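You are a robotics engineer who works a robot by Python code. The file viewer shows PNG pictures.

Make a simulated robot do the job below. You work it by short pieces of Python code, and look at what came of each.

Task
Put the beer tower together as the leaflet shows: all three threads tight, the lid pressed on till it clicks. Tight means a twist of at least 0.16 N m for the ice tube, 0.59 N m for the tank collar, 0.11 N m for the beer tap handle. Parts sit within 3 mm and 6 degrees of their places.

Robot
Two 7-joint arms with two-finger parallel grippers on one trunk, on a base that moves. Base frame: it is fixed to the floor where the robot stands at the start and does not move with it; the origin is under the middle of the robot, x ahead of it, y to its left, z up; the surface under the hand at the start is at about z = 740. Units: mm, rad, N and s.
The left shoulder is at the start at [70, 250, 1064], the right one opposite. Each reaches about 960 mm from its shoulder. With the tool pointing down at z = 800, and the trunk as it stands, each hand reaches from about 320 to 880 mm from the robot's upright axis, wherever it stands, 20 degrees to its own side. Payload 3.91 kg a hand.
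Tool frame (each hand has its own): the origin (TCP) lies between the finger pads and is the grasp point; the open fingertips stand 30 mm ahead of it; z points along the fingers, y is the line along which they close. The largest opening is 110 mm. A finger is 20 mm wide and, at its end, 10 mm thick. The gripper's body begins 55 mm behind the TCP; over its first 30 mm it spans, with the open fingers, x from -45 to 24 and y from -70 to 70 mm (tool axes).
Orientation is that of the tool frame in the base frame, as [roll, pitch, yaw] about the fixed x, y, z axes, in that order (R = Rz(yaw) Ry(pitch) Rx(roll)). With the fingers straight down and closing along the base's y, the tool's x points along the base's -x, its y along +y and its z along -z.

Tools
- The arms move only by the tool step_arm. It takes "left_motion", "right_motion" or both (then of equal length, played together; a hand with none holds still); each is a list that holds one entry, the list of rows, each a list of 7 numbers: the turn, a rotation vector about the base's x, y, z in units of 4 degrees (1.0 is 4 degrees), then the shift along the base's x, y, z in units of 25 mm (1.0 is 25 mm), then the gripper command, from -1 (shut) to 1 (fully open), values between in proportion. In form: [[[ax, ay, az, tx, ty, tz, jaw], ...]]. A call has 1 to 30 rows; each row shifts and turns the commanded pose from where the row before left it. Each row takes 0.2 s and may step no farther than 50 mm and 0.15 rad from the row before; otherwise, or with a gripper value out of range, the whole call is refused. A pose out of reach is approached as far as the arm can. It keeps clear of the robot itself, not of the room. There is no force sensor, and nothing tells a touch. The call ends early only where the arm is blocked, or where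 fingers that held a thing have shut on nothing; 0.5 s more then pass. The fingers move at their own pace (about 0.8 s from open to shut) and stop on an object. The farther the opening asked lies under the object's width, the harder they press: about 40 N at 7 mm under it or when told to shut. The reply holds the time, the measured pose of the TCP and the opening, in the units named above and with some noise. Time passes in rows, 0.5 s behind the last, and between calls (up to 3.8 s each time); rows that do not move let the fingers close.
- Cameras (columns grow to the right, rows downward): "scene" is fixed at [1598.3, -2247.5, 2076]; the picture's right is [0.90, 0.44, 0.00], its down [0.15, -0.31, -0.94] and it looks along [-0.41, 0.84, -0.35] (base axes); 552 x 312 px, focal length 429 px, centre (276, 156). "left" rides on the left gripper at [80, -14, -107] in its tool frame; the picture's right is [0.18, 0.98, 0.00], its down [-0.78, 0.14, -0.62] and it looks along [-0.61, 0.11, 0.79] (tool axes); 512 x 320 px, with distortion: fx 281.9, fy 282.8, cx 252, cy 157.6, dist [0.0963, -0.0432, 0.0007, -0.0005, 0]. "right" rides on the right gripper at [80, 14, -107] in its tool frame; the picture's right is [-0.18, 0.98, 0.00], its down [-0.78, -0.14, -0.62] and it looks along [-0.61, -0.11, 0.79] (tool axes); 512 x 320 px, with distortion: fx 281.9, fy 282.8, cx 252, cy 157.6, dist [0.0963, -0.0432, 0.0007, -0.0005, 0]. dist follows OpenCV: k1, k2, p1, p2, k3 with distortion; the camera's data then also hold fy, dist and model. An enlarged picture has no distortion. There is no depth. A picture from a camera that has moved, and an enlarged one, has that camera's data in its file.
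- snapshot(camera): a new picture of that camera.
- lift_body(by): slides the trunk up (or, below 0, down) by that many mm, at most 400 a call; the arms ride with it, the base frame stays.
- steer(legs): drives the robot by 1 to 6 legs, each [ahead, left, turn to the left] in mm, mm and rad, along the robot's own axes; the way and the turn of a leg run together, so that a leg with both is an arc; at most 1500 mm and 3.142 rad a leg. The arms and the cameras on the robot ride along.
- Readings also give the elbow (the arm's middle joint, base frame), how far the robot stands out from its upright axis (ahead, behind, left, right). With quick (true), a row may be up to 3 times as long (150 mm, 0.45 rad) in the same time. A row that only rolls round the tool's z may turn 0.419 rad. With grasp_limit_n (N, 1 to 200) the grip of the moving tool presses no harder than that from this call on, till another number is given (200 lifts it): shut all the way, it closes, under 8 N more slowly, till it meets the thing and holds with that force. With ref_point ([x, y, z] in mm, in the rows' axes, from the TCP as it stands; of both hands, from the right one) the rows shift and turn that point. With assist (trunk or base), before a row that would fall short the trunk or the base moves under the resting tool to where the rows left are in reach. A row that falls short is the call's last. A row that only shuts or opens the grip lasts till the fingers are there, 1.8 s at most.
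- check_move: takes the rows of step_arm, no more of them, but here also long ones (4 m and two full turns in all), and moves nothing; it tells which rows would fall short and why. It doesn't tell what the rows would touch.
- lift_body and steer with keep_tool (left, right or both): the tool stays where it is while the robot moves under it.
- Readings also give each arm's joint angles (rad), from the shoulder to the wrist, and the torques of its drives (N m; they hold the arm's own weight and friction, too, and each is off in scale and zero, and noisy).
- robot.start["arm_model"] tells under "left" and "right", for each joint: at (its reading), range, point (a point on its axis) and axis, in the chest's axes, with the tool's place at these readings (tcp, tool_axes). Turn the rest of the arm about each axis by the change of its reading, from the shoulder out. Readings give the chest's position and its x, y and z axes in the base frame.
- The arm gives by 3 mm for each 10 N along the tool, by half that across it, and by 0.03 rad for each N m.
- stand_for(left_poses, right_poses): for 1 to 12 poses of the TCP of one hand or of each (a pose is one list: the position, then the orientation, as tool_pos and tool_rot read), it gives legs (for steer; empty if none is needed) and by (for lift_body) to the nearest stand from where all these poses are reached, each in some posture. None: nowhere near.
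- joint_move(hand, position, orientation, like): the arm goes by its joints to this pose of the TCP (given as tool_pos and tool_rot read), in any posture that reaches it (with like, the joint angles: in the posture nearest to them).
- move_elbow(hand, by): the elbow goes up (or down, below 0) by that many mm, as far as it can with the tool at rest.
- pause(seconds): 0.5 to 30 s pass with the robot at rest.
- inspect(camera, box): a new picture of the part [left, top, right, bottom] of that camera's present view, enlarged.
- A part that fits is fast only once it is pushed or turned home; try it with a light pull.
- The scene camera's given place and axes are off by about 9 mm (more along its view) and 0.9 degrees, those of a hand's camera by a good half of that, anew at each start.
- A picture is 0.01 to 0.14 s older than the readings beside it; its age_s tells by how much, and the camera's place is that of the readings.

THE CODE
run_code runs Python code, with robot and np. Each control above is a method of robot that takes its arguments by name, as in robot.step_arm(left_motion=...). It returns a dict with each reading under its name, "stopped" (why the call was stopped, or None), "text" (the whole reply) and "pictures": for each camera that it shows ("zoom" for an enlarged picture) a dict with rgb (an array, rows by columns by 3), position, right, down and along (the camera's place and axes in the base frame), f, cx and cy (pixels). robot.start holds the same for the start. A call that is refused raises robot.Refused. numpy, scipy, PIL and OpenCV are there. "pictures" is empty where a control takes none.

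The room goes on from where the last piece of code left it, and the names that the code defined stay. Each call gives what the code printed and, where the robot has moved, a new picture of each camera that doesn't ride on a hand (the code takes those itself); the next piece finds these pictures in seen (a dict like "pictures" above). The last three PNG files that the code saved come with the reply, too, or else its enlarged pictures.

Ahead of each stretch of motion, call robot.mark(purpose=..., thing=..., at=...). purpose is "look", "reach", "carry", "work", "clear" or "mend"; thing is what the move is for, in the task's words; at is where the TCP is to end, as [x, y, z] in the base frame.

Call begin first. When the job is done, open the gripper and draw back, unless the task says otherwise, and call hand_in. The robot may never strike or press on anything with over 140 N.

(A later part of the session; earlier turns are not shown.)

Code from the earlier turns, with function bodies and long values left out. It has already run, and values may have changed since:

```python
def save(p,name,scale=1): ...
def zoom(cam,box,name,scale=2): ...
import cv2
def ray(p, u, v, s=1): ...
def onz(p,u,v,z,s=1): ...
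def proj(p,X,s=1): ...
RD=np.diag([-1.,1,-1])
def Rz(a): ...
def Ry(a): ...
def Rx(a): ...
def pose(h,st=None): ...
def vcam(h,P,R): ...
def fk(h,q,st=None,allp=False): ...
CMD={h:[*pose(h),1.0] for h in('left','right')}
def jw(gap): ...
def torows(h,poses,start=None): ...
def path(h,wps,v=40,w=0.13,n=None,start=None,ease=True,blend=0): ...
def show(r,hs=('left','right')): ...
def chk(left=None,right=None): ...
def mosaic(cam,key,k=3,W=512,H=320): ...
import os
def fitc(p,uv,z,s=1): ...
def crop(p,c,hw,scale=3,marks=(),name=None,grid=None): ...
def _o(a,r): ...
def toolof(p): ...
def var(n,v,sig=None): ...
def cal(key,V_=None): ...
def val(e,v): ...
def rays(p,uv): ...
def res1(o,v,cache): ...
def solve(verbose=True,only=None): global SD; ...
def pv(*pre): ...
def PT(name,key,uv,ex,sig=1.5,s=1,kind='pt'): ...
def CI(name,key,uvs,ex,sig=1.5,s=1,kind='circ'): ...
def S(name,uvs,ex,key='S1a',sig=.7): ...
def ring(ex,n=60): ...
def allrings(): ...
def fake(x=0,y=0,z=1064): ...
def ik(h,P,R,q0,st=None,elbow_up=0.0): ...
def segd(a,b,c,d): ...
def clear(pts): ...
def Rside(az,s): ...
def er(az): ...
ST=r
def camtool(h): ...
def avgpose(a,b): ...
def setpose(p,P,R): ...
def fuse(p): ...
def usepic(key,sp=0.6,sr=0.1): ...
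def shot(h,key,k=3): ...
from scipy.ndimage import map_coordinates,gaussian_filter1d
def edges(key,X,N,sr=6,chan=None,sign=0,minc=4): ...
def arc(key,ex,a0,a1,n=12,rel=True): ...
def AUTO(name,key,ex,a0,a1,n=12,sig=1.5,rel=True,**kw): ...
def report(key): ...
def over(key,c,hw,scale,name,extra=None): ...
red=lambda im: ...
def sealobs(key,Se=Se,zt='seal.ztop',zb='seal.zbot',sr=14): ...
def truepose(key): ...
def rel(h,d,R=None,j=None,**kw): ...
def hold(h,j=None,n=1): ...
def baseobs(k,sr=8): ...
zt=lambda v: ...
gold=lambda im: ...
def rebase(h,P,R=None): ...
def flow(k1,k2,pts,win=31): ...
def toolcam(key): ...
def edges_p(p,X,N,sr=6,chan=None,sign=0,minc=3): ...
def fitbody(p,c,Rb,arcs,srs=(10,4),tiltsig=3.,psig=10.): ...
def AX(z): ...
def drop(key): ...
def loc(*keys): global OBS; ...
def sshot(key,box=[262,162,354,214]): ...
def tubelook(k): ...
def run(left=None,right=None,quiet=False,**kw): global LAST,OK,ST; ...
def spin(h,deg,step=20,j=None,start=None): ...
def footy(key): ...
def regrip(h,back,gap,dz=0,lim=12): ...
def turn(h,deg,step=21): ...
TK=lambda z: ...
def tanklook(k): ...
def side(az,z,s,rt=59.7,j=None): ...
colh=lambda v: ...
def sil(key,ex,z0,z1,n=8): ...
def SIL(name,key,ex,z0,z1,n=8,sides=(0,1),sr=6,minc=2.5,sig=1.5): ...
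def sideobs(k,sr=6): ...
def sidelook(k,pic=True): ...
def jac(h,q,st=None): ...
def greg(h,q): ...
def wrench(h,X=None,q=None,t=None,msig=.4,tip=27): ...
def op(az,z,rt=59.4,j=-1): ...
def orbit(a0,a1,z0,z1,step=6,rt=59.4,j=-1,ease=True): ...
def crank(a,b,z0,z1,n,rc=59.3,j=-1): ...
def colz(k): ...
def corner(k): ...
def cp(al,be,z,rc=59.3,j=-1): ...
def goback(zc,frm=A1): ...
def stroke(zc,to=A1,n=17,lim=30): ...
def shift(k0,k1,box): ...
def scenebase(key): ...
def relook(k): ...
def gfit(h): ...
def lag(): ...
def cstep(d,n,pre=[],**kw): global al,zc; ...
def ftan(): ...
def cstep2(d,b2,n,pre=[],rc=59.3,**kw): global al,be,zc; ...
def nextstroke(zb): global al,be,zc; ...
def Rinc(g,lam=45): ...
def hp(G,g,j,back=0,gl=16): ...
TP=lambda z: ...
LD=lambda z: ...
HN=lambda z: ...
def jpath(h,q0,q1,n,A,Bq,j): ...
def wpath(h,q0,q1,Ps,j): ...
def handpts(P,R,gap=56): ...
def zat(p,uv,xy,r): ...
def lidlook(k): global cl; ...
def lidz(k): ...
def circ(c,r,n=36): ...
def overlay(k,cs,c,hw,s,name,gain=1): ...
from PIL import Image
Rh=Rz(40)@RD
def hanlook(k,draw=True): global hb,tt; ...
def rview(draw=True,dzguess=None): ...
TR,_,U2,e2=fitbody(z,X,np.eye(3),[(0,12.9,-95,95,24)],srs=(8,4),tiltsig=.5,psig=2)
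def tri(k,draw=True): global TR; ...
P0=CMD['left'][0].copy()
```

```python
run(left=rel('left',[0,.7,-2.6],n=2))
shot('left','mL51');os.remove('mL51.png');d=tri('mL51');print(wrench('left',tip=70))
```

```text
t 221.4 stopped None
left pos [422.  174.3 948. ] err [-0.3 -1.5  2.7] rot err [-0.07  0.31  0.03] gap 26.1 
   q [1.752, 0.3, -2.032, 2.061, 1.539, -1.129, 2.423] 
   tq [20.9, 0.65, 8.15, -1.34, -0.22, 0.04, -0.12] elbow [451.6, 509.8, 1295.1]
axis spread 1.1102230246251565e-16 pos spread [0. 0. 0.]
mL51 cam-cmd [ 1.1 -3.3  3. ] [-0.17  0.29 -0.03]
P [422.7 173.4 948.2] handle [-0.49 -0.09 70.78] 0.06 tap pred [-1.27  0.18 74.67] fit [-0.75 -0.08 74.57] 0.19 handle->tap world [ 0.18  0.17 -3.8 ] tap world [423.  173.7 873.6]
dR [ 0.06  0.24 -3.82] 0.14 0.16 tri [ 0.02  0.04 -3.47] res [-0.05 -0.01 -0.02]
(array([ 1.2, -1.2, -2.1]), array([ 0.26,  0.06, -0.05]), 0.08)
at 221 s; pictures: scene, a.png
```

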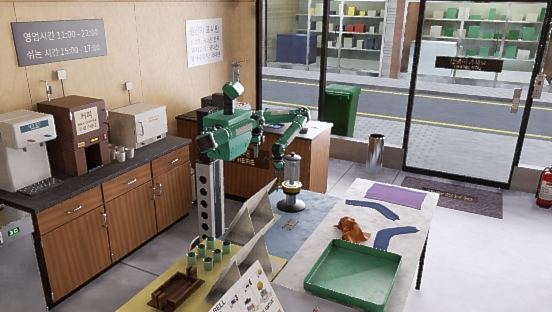

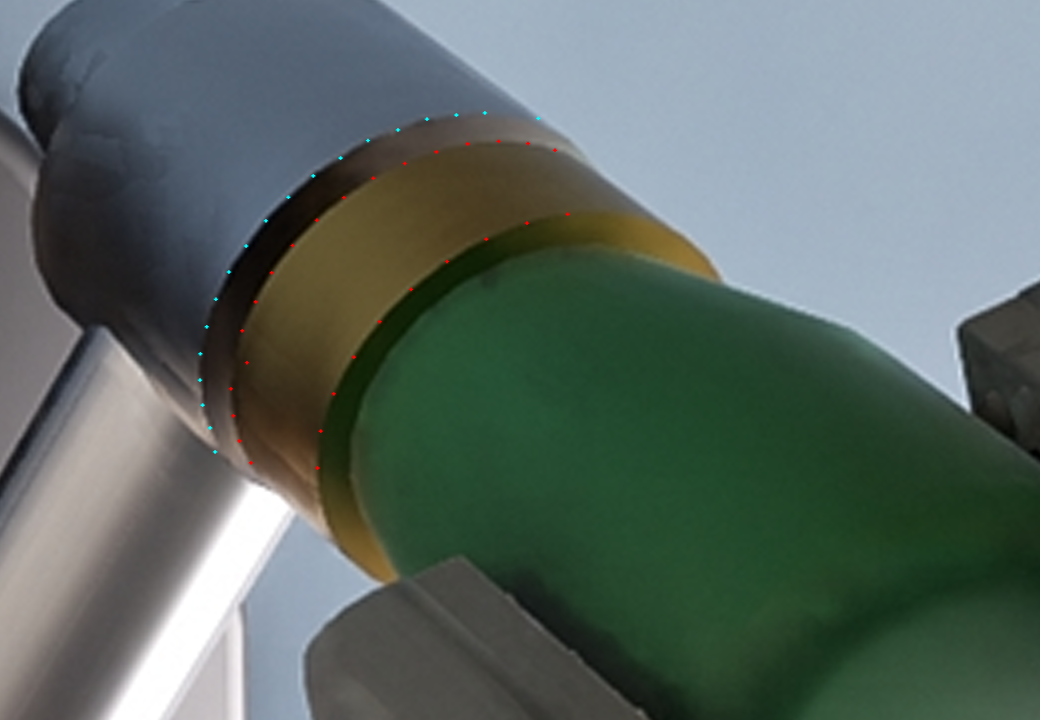

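```python
def hspin(deg,dz=0,step=22.6,off=(-.5,-.1,0),start=None,j=None):
    P,R,j0=start or CMD['left'];n=int(np.ceil(abs(deg)/step));C=P+R@np.array(off,float);out=[]
    for i in range(n):
        t=(i+1)/n;Ri=Rz(deg*t)@R;out.append([C-Ri@np.array(off,float)+[0,0,dz*t],Ri,j0 if j is None else j])
    return out
s=hspin(-90,-.8,step=8.2)
r=chk(left=s)
if 'every row is in reach' in r['text']:
    robot.mark(purpose='work',thing='beer tap handle',at=[422.5,174.2,947.5])
    run(left=s)
    shot('left','mL52');os.remove('mL52.png');d=tri('mL52');print(wrench('left',tip=70))
    sshot('S16');print('tube top',shift('S13','S16',(158,2,204,34)).round(2),'tap',shift('S13','S16',(76,145,106,182)).round(2))
    zoom('scene',[246,140,338,192],'b.png',2)
```

```text
every row is in reach
t 224.0 stopped None
left pos [422.  174.5 947.7] err [-0.5 -2.   3.2] rot err [0.11 0.14 0.12] gap 26.1 
   q [1.77, 0.291, -2.047, 2.059, 1.55, -1.117, 0.853] 
   tq [20.13, 2.22, 6.38, -1.12, -0.17, -0.47, -0.09] elbow [450.4, 505.5, 1303.4]
axis spread 1.1102230246251565e-16 pos spread [0. 0. 0.]
mL52 cam-cmd [ 0.5 -2.1  2.7] [0.23 0.12 0.05]
P [422.5 174.4 947.4] handle [-0.46 -0.06 70.72] 0.12 tap pred [-0.89  0.33 73.93] fit [-0.63 -0.09 73.94] 0.02 handle->tap world [ 0.08 -0.14 -3.21] tap world [422.7 174.1 873.5]
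dR [-0.04  0.06 -3.21] 0.13 0.19 tri [-0.05 -0.07 -2.97] res [-0.04 -0.   -0.01]
(array([ 1.3,  2.1, -4.2]), array([-0.1 ,  0.05, -0.01]), -0.26)
tube top [-0.07 -0.  ] tap [-0.08  0.01]
at 224 s; pictures: scene, a.png, b.png
```

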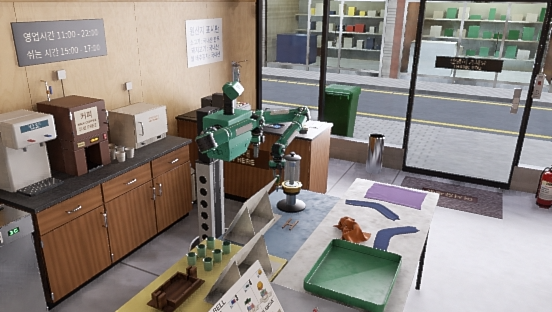

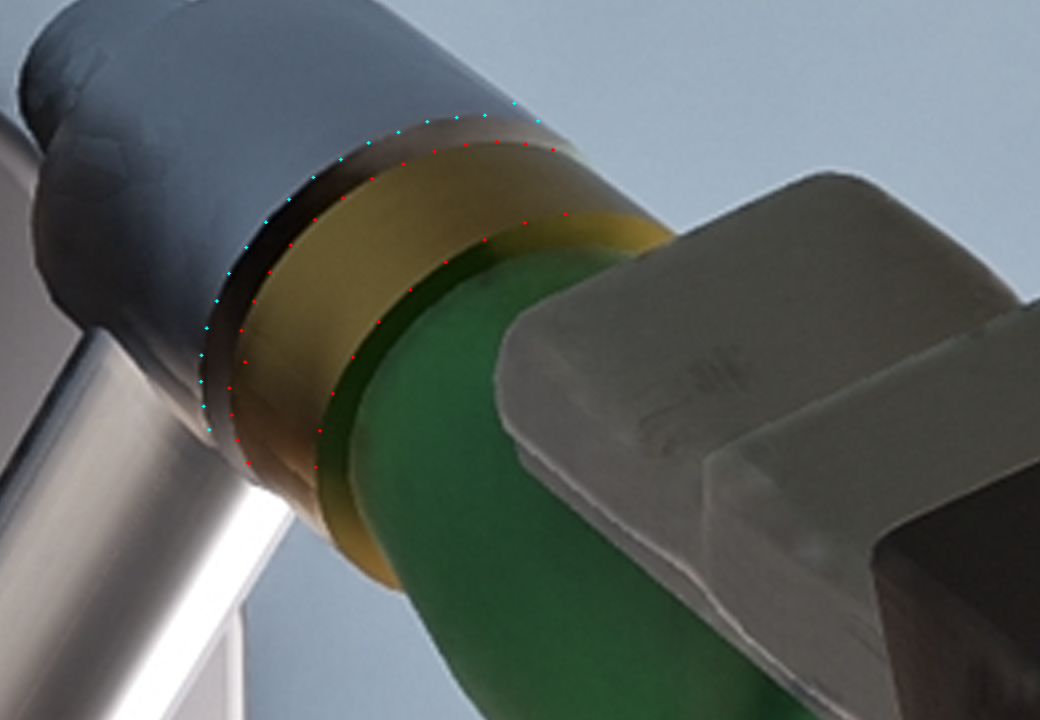

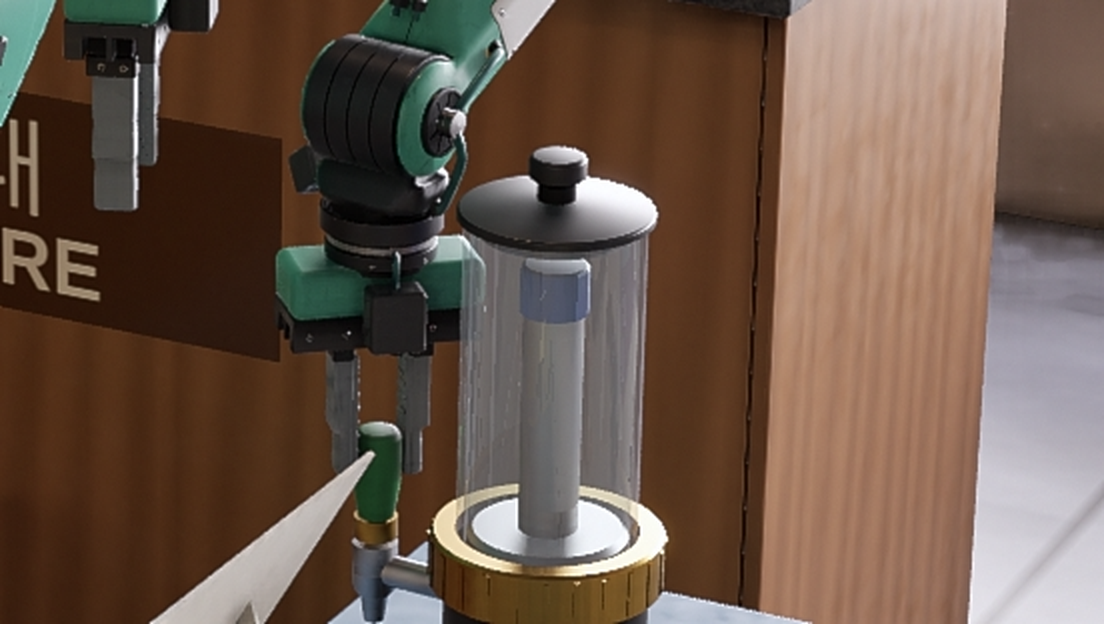

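```python
def hregrip(d=(0,0,-.4),lim=15):
    o=hold('left',jw(40),2);s=spin('left',90,step=23.6,start=o[0]);e=s[-1]
    run(left=o+s+[[e[0]+np.array(d,float),e[1],-1]]*4,quiet=True,grasp_limit_n=lim)
    print('regrip gap',ST['left_finger_gap'],'tq7',ST['left_joint torques'][6],'F',wrench('left')[0],'pos',pose('left')[0])
def hcheck(k):
    shot('left',k);os.remove(k+'.png');d=tri(k)
    sshot('S'+k);print('tube top',shift('S13','S'+k,(158,2,204,34)).round(2),'tap',shift('S13','S'+k,(76,145,106,182)).round(2),'F',wrench('left')[0]);return d
robot.mark(purpose='work',thing='beer tap handle',at=[422.5,174.2,945])
hregrip((0,-.6,0));turn('left',-90,23)
d=hcheck('mL53')
```

```text
regrip gap 26.9 tq7 -0.03 F [-1.6 -2.3  1. ] pos [424.  175.1 945.6]
turn -90 tq7 -0.1 lag -0.51 q7 0.85 gap 26.9
axis spread 1.1102230246251565e-16 pos spread [0. 0. 0.]
mL53 cam-cmd [ 1.6 -4.5  1.3] [ 0.09 -0.02 -0.44]
P [423.5 172.4 945.9] handle [ 0.3  -0.01 70.49] 0.33 tap pred [ 1.53  0.81 72.37] fit [ 0.74 -0.06 71.99] 0.07 handle->tap world [-0.32  0.31 -1.5 ] tap world [423.  173.  873.9]
dR [-0.24 -0.44 -2.07] 0.12 0.16 tri [ 0.01 -0.04 -2.66] res [-0.08 -0.01 -0.03]
tube top [-0.07 -0.01] tap [-0.08  0.01] F [-0.5  4.7 -1. ]
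at 229 s; pictures: scene, a.png
```

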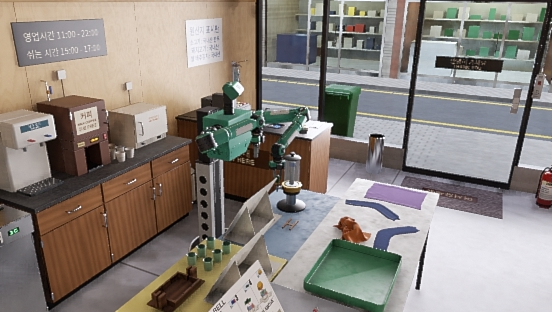

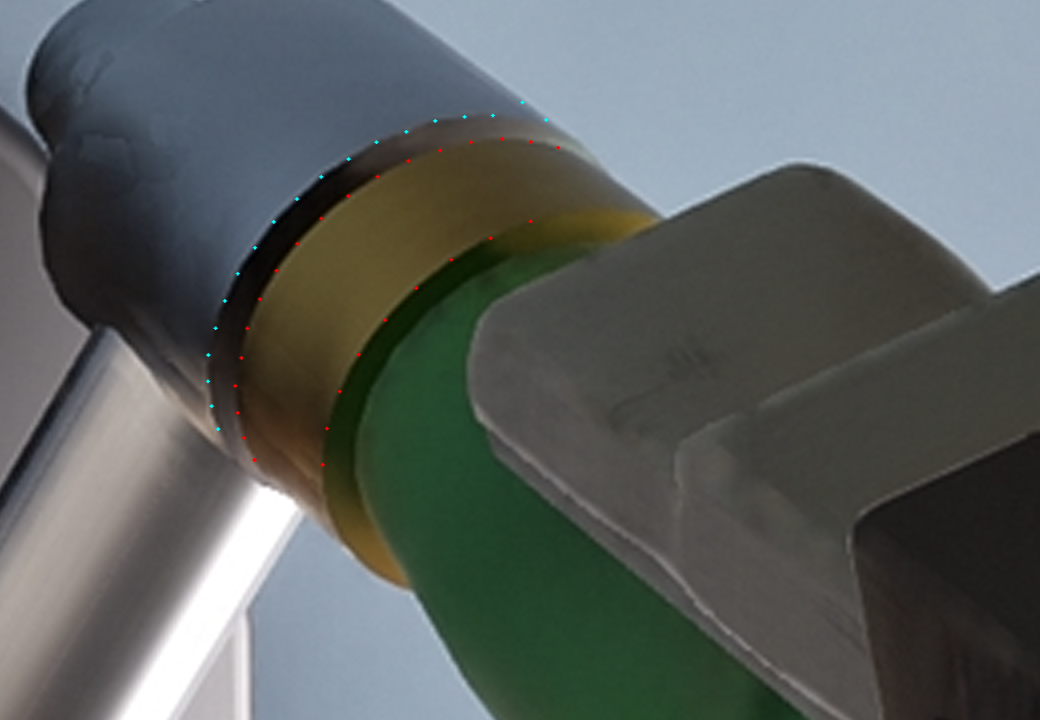

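```python
nh=2
for dd in [(-.6,-1.0,-.2),(0,0,-.35),(0,0,-.35)]:
    hregrip(dd);t=turn('left',-90,23);nh+=1
    hb=np.array([0,0,70.6]);d=hcheck('mL%d'%(51+nh))
    if t<-.2: break
```

```text
regrip gap 27.0 tq7 -0.05 F [ 2.8 -3.  -0.2] pos [423.1 174.  946.4]
turn -90 tq7 -0.06 lag -0.11 q7 0.86 gap 26.9
axis spread 1.1102230246251565e-16 pos spread [0. 0. 0.]
mL54 cam-cmd [ 1.5 -2.1  0.2] [ 0.32 -0.17 -0.22]
P [423.2 173.5 945.3] handle [ 0.26 -0.47 70.51] 0.33 tap pred [ 0.33  0.09 71.79] fit [-0.68 -0.22 71.3 ] 0.2 handle->tap world [ 0.79 -0.56 -0.79] tap world [423.6 173.2 874. ]
dR [ 0.24  0.86 -0.33] 0.46 0.02 tri [-0.02 -0.    1.13] res [-0.1  -0.01 -0.03]
tube top [-0.07 -0.02] tap [-0.08  0.  ] F [-0.7 -2.3  1.2]
regrip gap 26.9 tq7 -0.12 F [ 1.7 -0.  -2. ] pos [422.3 172.7 945.3]
turn -90 tq7 -0.12 lag -0.17 q7 0.855 gap 26.9
axis spread 1.1102230246251565e-16 pos spread [0. 0. 0.]
mL55 cam-cmd [ 1.5 -0.6  1.4] [ 0.36  0.08 -0.06]
P [423.1 174.2 945. ] handle [-0.72 -0.34 70.11] 0.33 tap pred [-0.51 -0.07 71.54] fit [-1.73 -0.1  70.94] 0.04 handle->tap world [ 0.83 -0.62 -0.84] tap world [424.  173.2 874.1]
dR [ 0.27  0.85 -0.36] 0.39 0.18 tri [-0.01 -0.03  1.14] res [-0.1  -0.01 -0.03]
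tube top [-0.08  0.04] tap [-0.08  0.01] F [ 3.2 -2.2  0. ]
regrip gap 26.9 tq7 0.0 F [ 2.1 -0.6  0.5] pos [422.3 173.4 945.1]
turn -90 tq7 -0.03 lag -0.05 q7 0.857 gap 26.9
axis spread 1.1102230246251565e-16 pos spread [0. 0. 0.]
mL56 cam-cmd [ 1.6 -2.4  1.3] [ 0.38  0.1  -0.17]
P [423.1 173.4 945.1] handle [-0.57 -0.42 70.23] 0.41 tap pred [-0.04  0.38 71.63] fit [-1.52 -0.13 71.01] 0.19 handle->tap world [ 0.84 -0.53 -0.79] tap world [423.8 172.7 874.1]
dR [ 0.23  0.86 -0.32] 0.44 0.15 tri [0.   0.02 1.12] res [-0.13 -0.02 -0.04]
tube top [-0.07  0.05] tap [-0.08  0.01] F [ 1.4 -3.6  1. ]
at 245 s; pictures: scene, a.png
```

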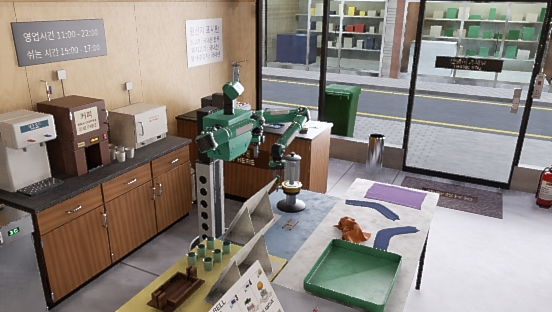

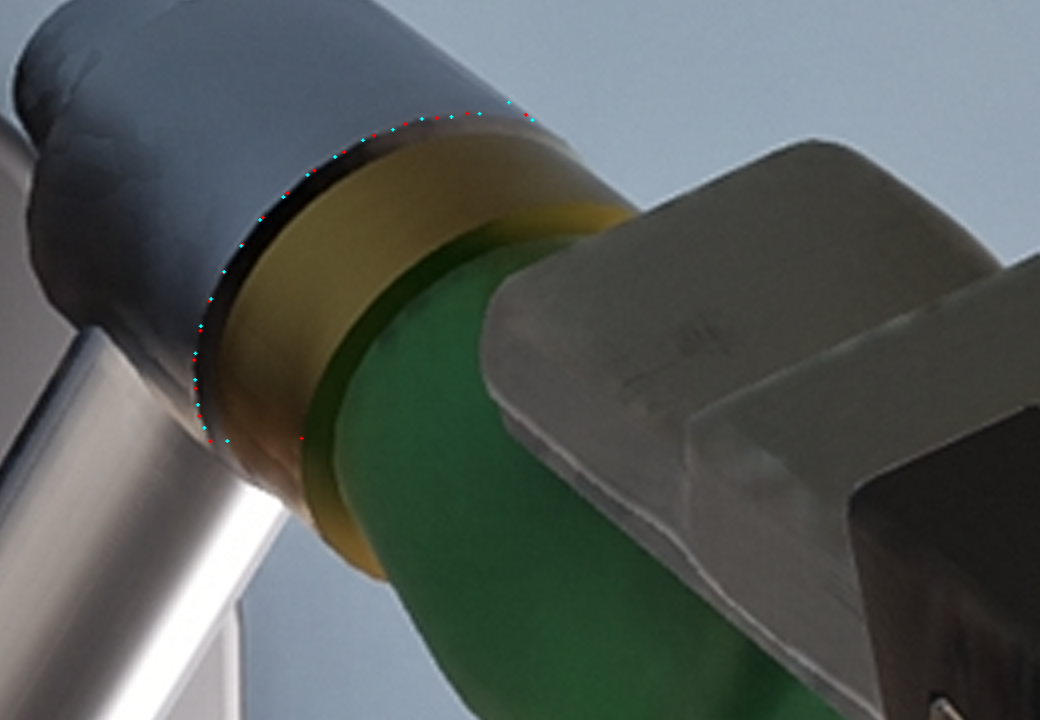

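```python
from scipy.ndimage import gaussian_filter1d
def hgap(draw=True):
    global TR
    z=rview();TR,_,U2,e2=fitbody(z,TR,np.eye(3),[(0,12.9,-50,50,20)],srs=(5,2.5),tiltsig=.05,psig=1)
    o=z['position']-TR;a=np.arctan2(o[1],o[0])+np.radians(np.linspace(-35,35,36));zs=np.arange(-5,20,.05)
    X=TR+np.stack([12.3*np.cos(a)[None]+0*zs[:,None],12.3*np.sin(a)[None]+0*zs[:,None],zs[:,None]+0*a[None]],-1)
    uv=proj(z,X.reshape(-1,3));I=np.stack([map_coordinates(z['rgb'][...,c].astype(float),[uv[:,1],uv[:,0]],order=1).reshape(len(zs),-1) for c in range(3)],-1)
    g=np.linalg.norm(gaussian_filter1d(I,5,axis=0,order=1),axis=-1).mean(1)
    pk=[(round(zs[i],2),round(g[i],1)) for i in range(1,len(zs)-1) if g[i]>g[i-1] and g[i]>=g[i+1] and g[i]>.5]
    print('edges',[(float(a),float(b)) for a,b in pk])
    if draw: crop(z,(246,150),(80,60),6,[(U2,(0,255,255))],'a.png')
hgap()
```

```text
edges [(-1.1, 7.0), (1.7, 5.0), (14.85, 4.3), (18.0, 1.9)]
at 245 s; pictures: a.png
```

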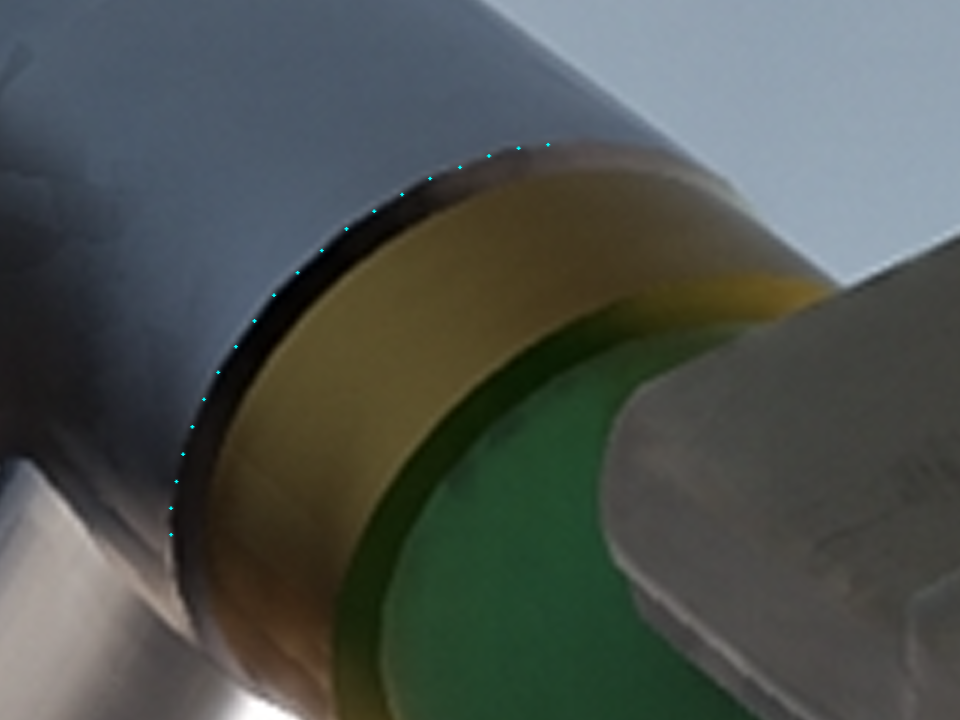

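```python
def tstate(k):
    sshot(k);a=shift('S13',k,(158,2,204,34));b=shift('S13',k,(76,145,106,182));print('tube top',a.round(2),'tap',b.round(2),'F',wrench('left')[0]);return max(np.abs(a).max(),np.abs(b).max())
for dd in [(-.3,.4,-.3),(0,0,-.3),(0,0,-.3),(0,0,-.3)]:
    hregrip(dd);t=turn('left',-90,23);nh+=1
    hgap();mv=tstate('Sh%d'%nh)
    if t<-.19 or mv>1: break
print(nh)
```

```text
regrip gap 26.9 tq7 -0.06 F [2.1 0.3 0.8] pos [423.2 172.9 945.8]
turn -90 tq7 -0.07 lag -0.11 q7 0.859 gap 26.9
edges [(-1.05, 7.6), (1.45, 5.4), (14.55, 4.7), (17.7, 2.0)]
tube top [-0.06 -0.02] tap [-0.08  0.01] F [ 1.3 -4.2 -2.4]
regrip gap 26.9 tq7 -0.07 F [-2.7  1.2  0.7] pos [422.5 173.8 943.4]
turn -90 tq7 -0.12 lag 0.23 q7 0.862 gap 26.9
edges [(-1.1, 6.9), (1.1, 5.0), (14.2, 4.2), (17.35, 1.9)]
tube top [-0.06 -0.01] tap [-0.08  0.01] F [-0.2 -1.2  1.4]
regrip gap 26.9 tq7 -0.1 F [-0.1  2.9 -2.4] pos [422.  173.5 943.7]
turn -90 tq7 -0.08 lag 0.18 q7 0.86 gap 26.9
edges [(-1.15, 8.0), (0.7, 5.9), (13.8, 4.7), (17.0, 2.4)]
tube top [-0.08  0.03] tap [-0.05 -0.02] F [ 1.1 -4.3 -0.7]
regrip gap 26.9 tq7 -0.02 F [-2.5  0.6 -1.7] pos [422.6 173.1 943.6]
turn -90 tq7 -0.05 lag 0.0 q7 0.862 gap 26.9
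edges [(-1.15, 7.9), (0.35, 5.9), (13.5, 4.9), (16.65, 2.2), (19.55, 0.8)]
tube top [-0.08 -0.04] tap [-0.05 -0.03] F [-1.1 -2.4 -0.2]
9
at 267 s; pictures: scene, a.png
```

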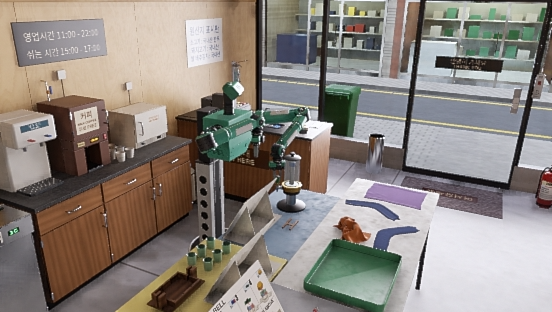

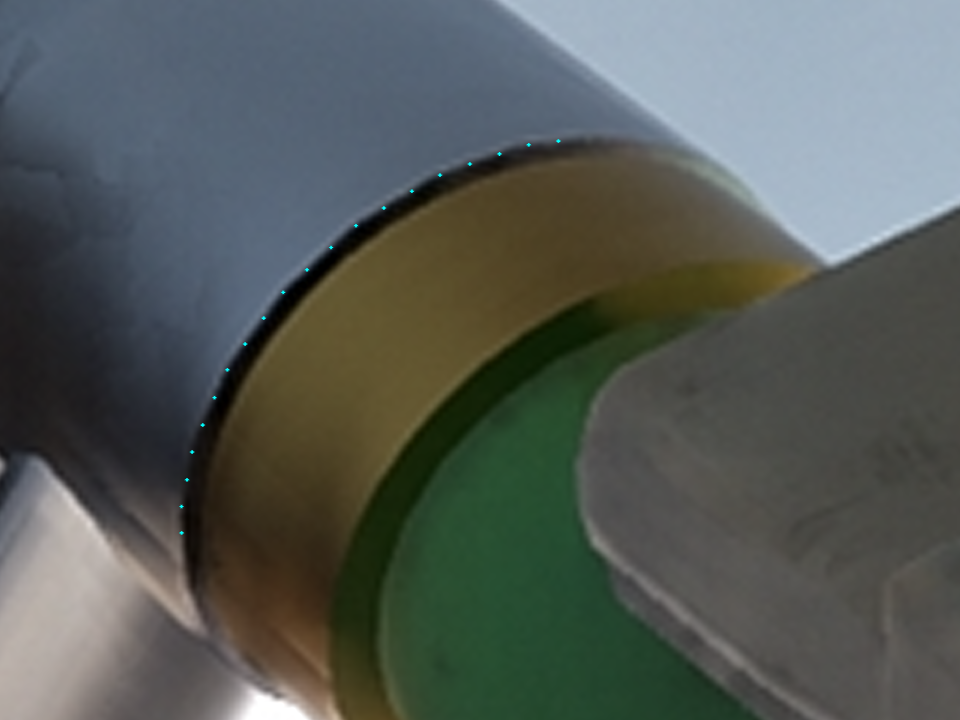

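```python
def tq7avg(n=12):
    v=[]
    for i in range(n):
        r=robot.snapshot(camera='left')
        if 'left_joint torques' not in r: return None
        v.append(r['left_joint torques'][6])
    return np.mean(v).round(3),np.std(v).round(3)
print('before',tq7avg())
hregrip((0,.2,-.2));t=turn('left',-90,23);nh+=1
print('avg',tq7avg());hgap();mv=tstate('Sh%d'%nh)
```

```text
before None
regrip gap 26.9 tq7 -0.07 F [-3.2  0.1 -2.7] pos [422.6 172.7 942. ]
turn -90 tq7 -0.01 lag -0.05 q7 0.86 gap 26.9
avg None
edges [(-1.1, 6.9), (0.15, 4.7), (13.25, 4.4), (16.4, 2.1), (19.6, 0.6)]
tube top [-0.07 -0.01] tap [-0.05 -0.03] F [-0.8 -0.4  1.7]
at 272 s; pictures: scene, a.png
```

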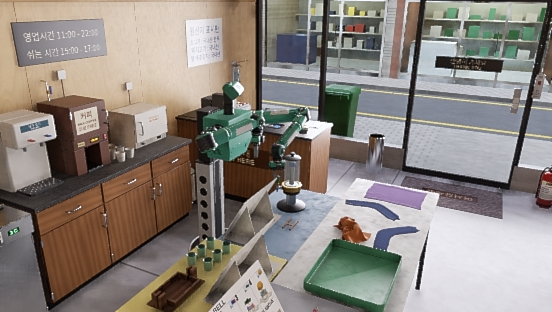

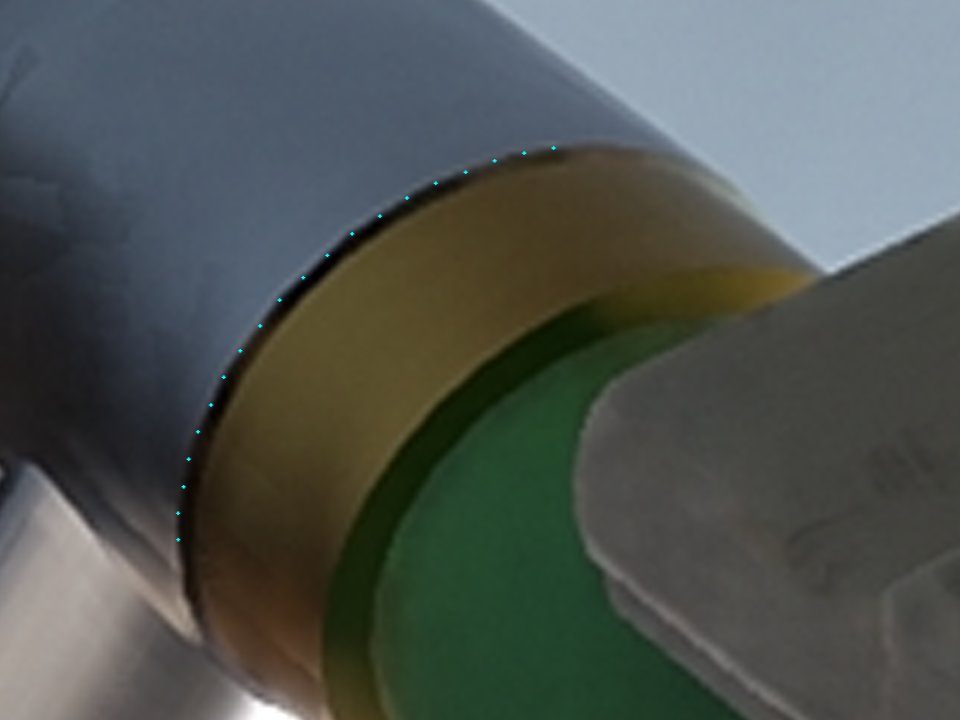

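```python
hregrip((0,0,-.1),lim=16);nh+=1
for i in range(2):
    t=turn('left',-45,23);hgap();mv=tstate('Sh%d'%nh)
    if t<-.19 or mv>1: break
```

```text
regrip gap 26.8 tq7 -0.09 F [-2.4  1.  -2.1] pos [423.4 175.3 943.6]
turn -45 tq7 -0.1 lag 0.1 q7 1.639 gap 26.8
edges [(-1.15, 5.8), (-0.05, 4.1), (13.1, 4.5), (16.2, 2.2)]
tube top [-0.09  0.04] tap [-0.06 -0.05] F [ 2.1 -0.3  0.8]
turn -45 tq7 0.01 lag 0.06 q7 0.862 gap 26.8
edges [(-1.05, 6.4), (-0.05, 3.9), (13.0, 4.3), (16.1, 2.1)]
tube top [-0.09 -0.04] tap [-0.07 -0.04] F [-0.2 -1.8  0.7]
at 277 s; pictures: scene, a.png
```

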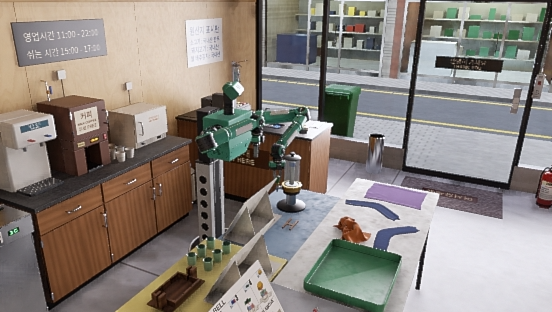

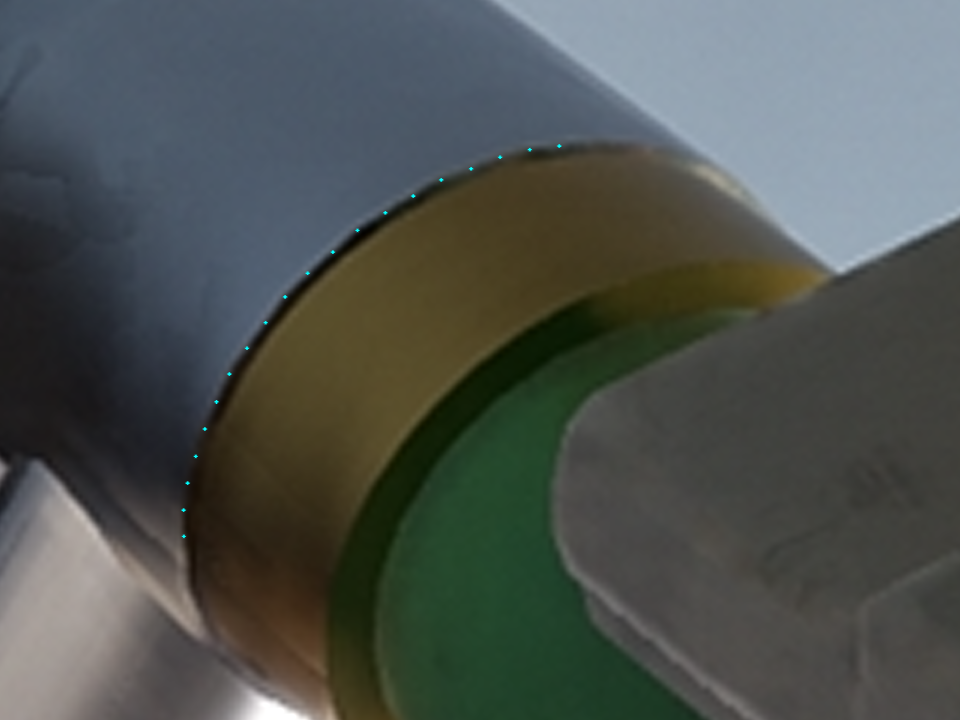

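```python
hregrip((0,0,0),lim=16);nh+=1
for i in range(2):
    t=turn('left',-45,23);hgap();mv=tstate('Sh%d'%nh)
    if t<-.19 or mv>1: break
```

```text
regrip gap 26.8 tq7 -0.07 F [-1.  -2.4  0.7] pos [424.  173.9 943.5]
turn -45 tq7 -0.15 lag 0.21 q7 1.651 gap 26.8
edges [(-1.2, 4.8), (-0.3, 2.5), (12.7, 4.1), (15.85, 2.0)]
tube top [-0.09 -0.04] tap [-0.07 -0.04] F [-1.1 -1.8  0.7]
turn -45 tq7 -0.31 lag 0.69 q7 0.876 gap 26.9
edges [(-1.05, 6.1), (-0.25, 3.2), (12.75, 4.6), (15.9, 2.2), (19.6, 0.9)]
tube top [-0.09 -0.04] tap [-0.07 -0.04] F [-0.5 -2.6  0.6]
at 283 s; pictures: scene, a.png
```

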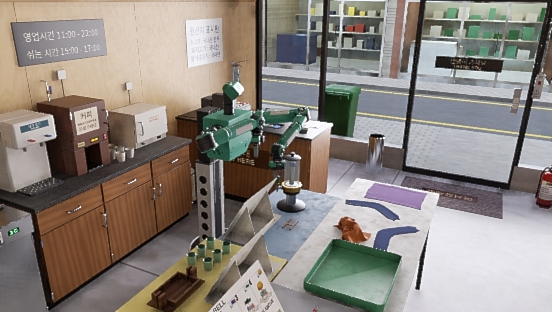

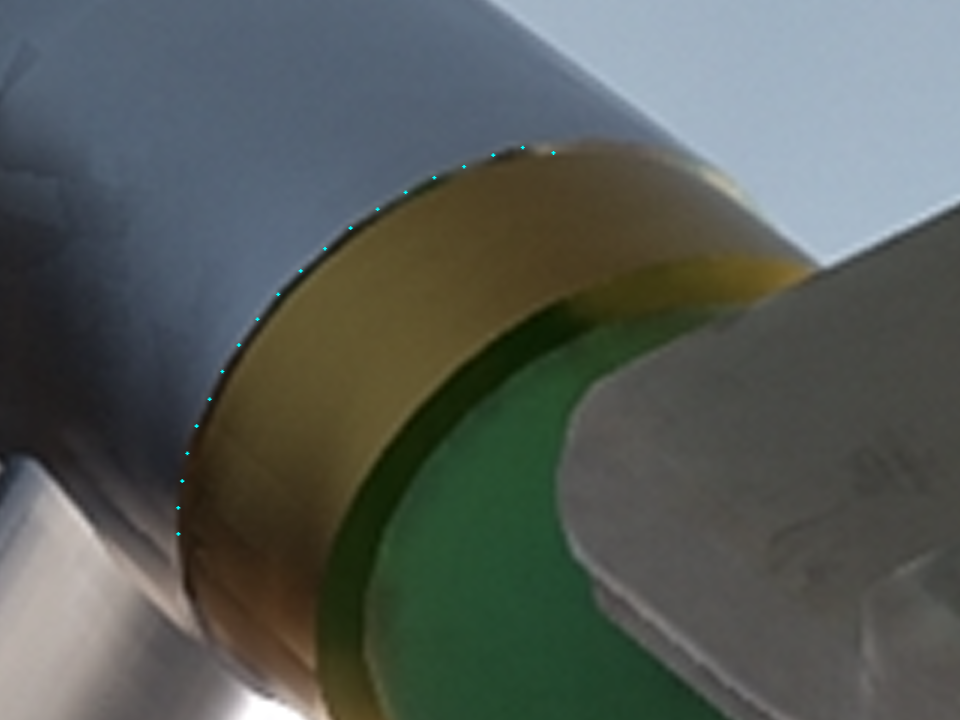

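```python
v=[]
for i in range(3):
    ST=robot.pause(seconds=.5);v.append(ST['left_joint torques'][6])
print(v,'twist',round(-np.mean(v)-.07,2))
m=shot('left','mL60')
```

```text
[-0.22, -0.28, -0.23] twist 0.17
axis spread 1.1102230246251565e-16 pos spread [0. 0. 0.]
mL60 cam-cmd [ 2.4 -1.6  0.6] [ 0.27 -0.26  0.51]
at 284 s; pictures: scene, mL60.png
```

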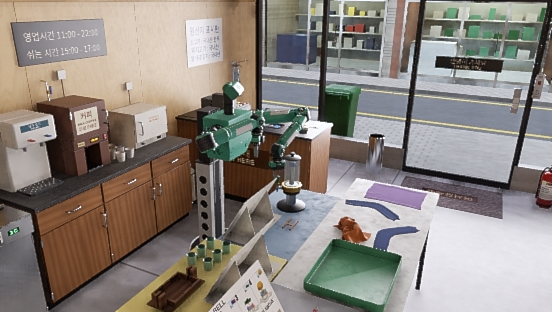

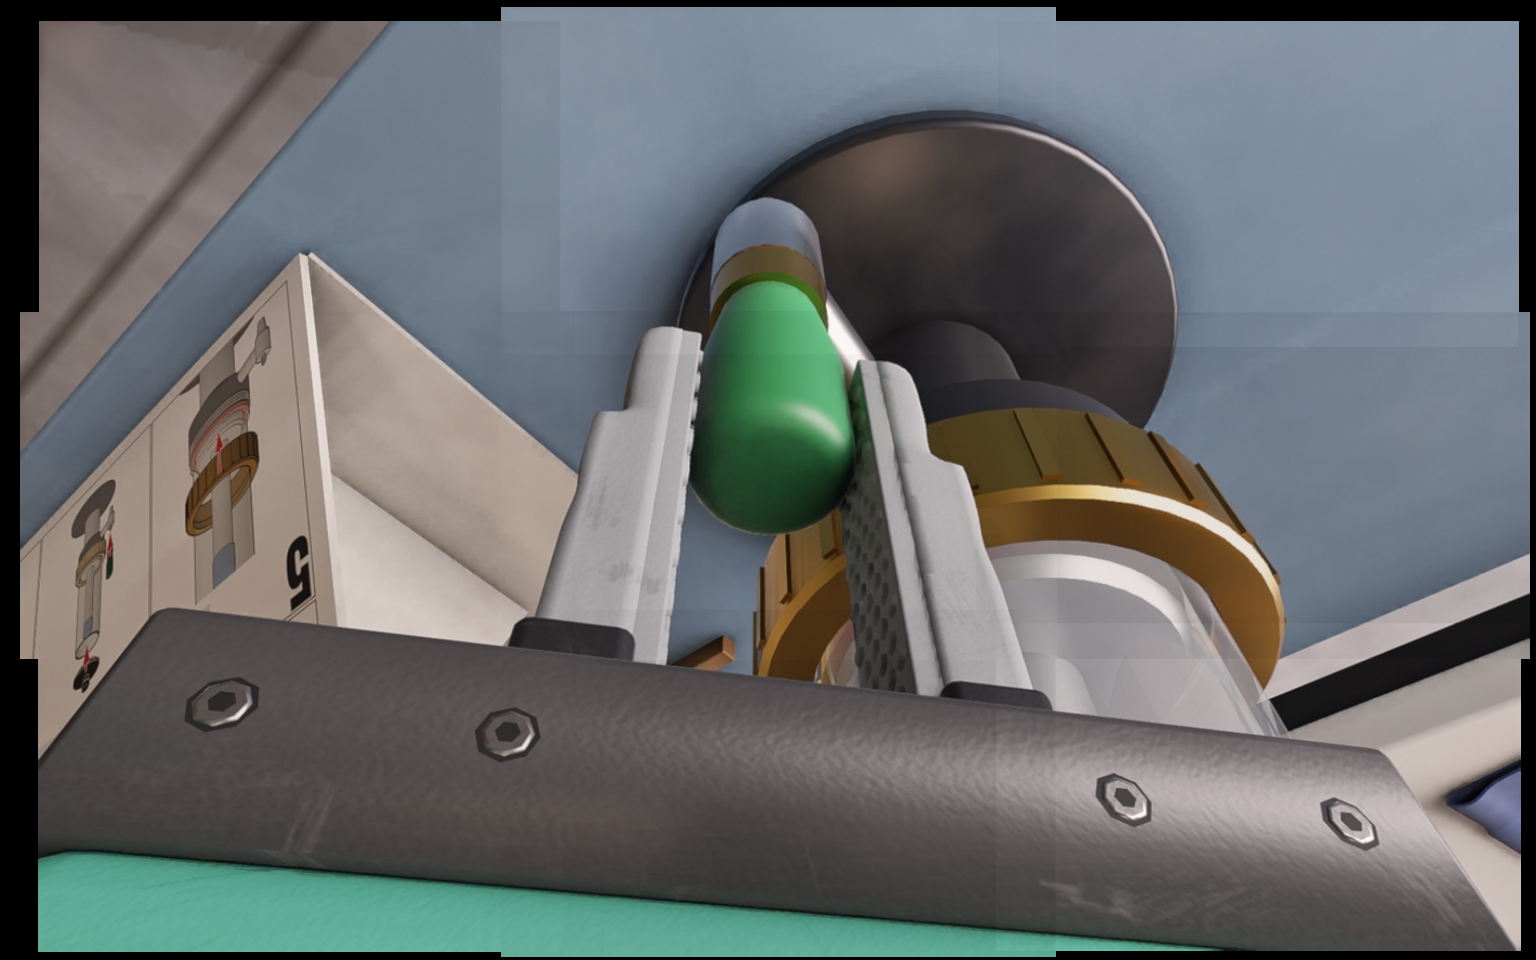

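```python
run(left=hold('left',-1,2)+spin('left',-3),grasp_limit_n=20)
v=[ST['left_joint torques'][6]]
ST=robot.pause(seconds=.5);v.append(ST['left_joint torques'][6])
print(v,'twist',round(-np.mean(v)-.065,2));hgap(False);tstate('Sh13')
```

```text
t 285.2 stopped None
left pos [423.  175.5 943.5] err [ 1.4 -0.   1.4] rot err [ 0.26 -0.06  0.94] gap 26.5 
   q [1.768, 0.284, -2.058, 2.061, 1.536, -1.108, 0.827] 
   tq [21.49, -0.02, 9.14, -0.27, -0.04, 0.32, -0.44] elbow [448.8, 500.9, 1305.5]
[-0.44, -0.44] twist 0.38
edges [(-1.1, 5.7), (-0.3, 3.1), (12.7, 4.3), (15.85, 2.2), (19.55, 0.5)]
tube top [-0.09 -0.04] tap [-0.07 -0.04] F [-0.7 -2.8  0.8]
at 286 s; pictures: scene, 1325_zoom.png, 1326_zoom.png
```

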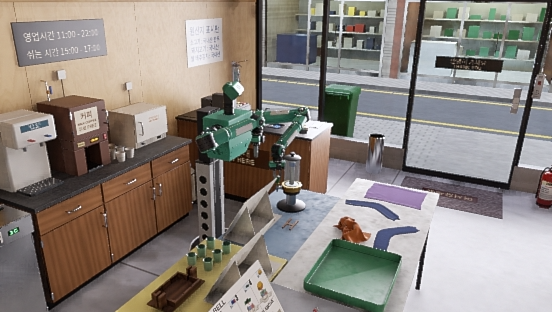

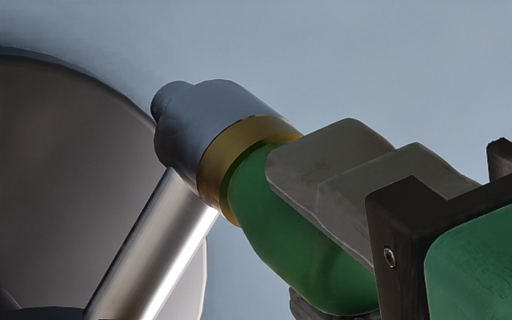

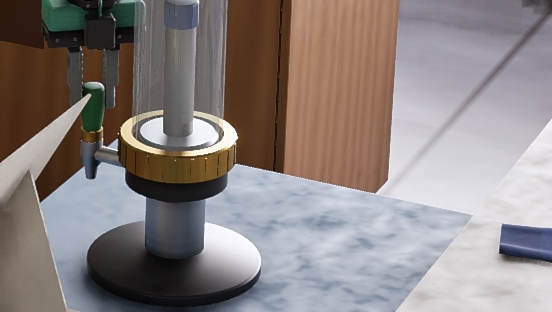

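```python
P0,R0,_=CMD['left']
o=hold('left',jw(52),2)
pl=o+path('left',[(P0+R0[:,0]*50+[0,0,15],None,None),([370,340,1060],Rz(-15)@RD,None)],start=o[-1],v=32,blend=.4)
r=chk(left=pl)
if 'every row is in reach' in r['text']:
    robot.mark(purpose='clear',thing='beer tap handle',at=[370,340,1060])
    run(left=pl)
    tstate('Sh14');hgap(False)
    sshot('Sl6',[246,140,338,192]);print('lid vs after release',shift('Sl5','Sl6',(245,68,335,127)).round(2),'right end vs pressed',shift('SmR26','Sl6',(308,88,335,120)).round(2))
    zoom('scene',[232,145,356,215],'a.png',2)
    shot('right','mR30')
```

```text
every row is in reach
t 288.4 stopped None
left pos [ 372.6  341.6 1061.1] err [2.6 1.6 1.1] rot err [ 0.31  0.15 -0.05] gap 51.8 
   q [2.077, 0.827, -2.061, 2.426, 1.723, -1.258, 1.227] 
   tq [16.39, -2.51, 7.12, -1.7, 0.08, 0.06, -0.02] elbow [321.1, 690.9, 1366.1]
tube top [-0.08 -0.04] tap [-0.03 -0.06] F [-0.9  0.9  1.6]
edges [(-1.2, 4.4), (-0.4, 1.9), (12.6, 4.4), (15.75, 1.9)]
lid vs after release [-0.14  0.02] right end vs pressed [-0.13 -0.01]
axis spread 1.1102230246251565e-16 pos spread [0. 0. 0.]
mR30 cam-cmd [-0.7  0.8  0. ] [0.21 0.25 0.04]
at 288 s; pictures: scene, a.png, mR30.png
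```

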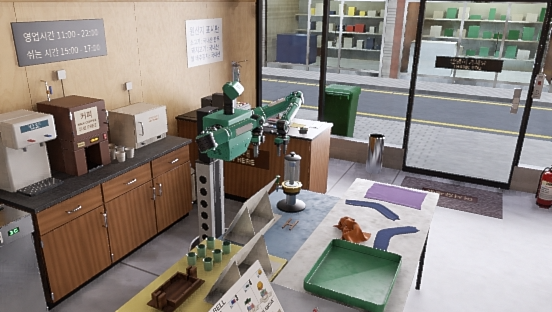

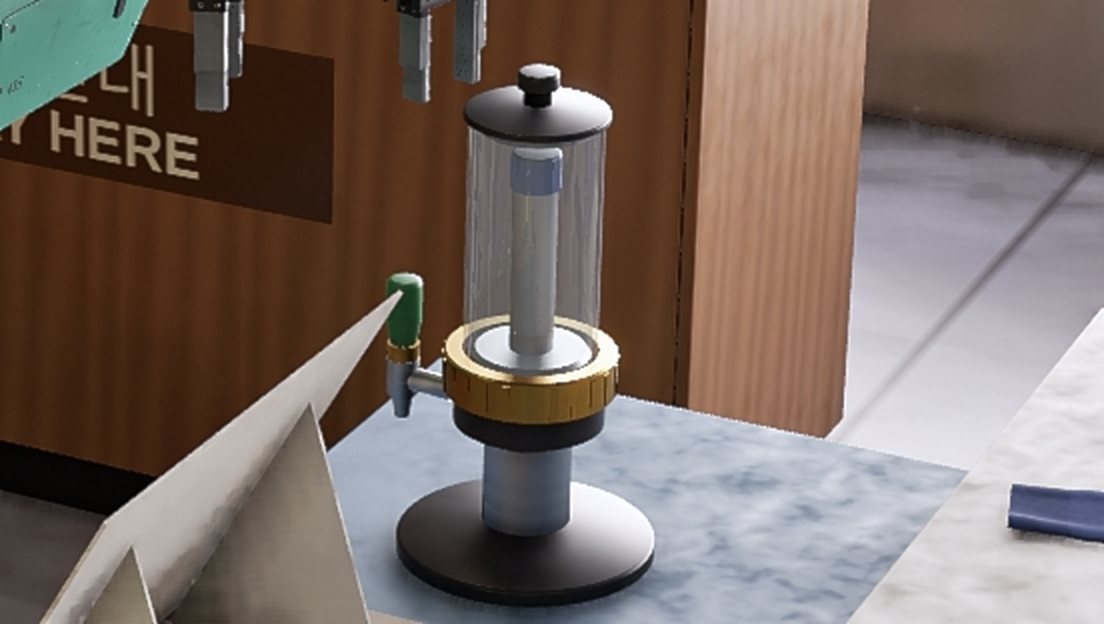

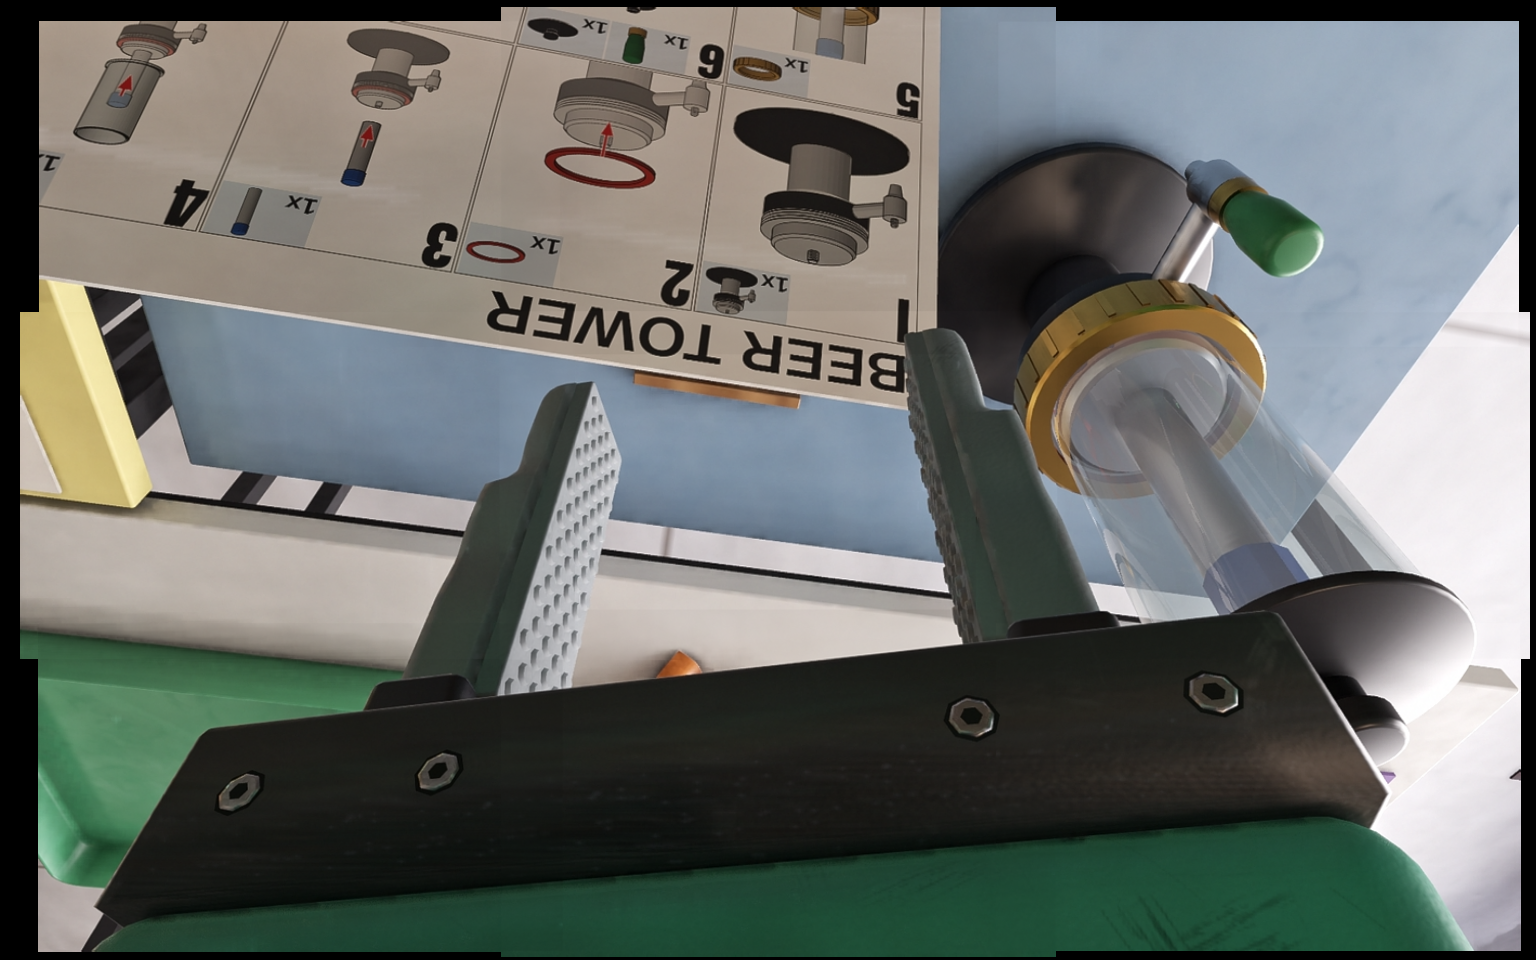

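```python
a=robot.start['pictures']['scene']['rgb'];b=robot.snapshot(camera='scene')['pictures']['scene']['rgb']
im=np.vstack([a[140:312,110:460],b[140:312,110:460]])
Image.fromarray(cv2.resize(im,None,fx=3,fy=3,interpolation=cv2.INTER_CUBIC)).save('a.png')
```

```text
at 288 s; pictures: a.png
```

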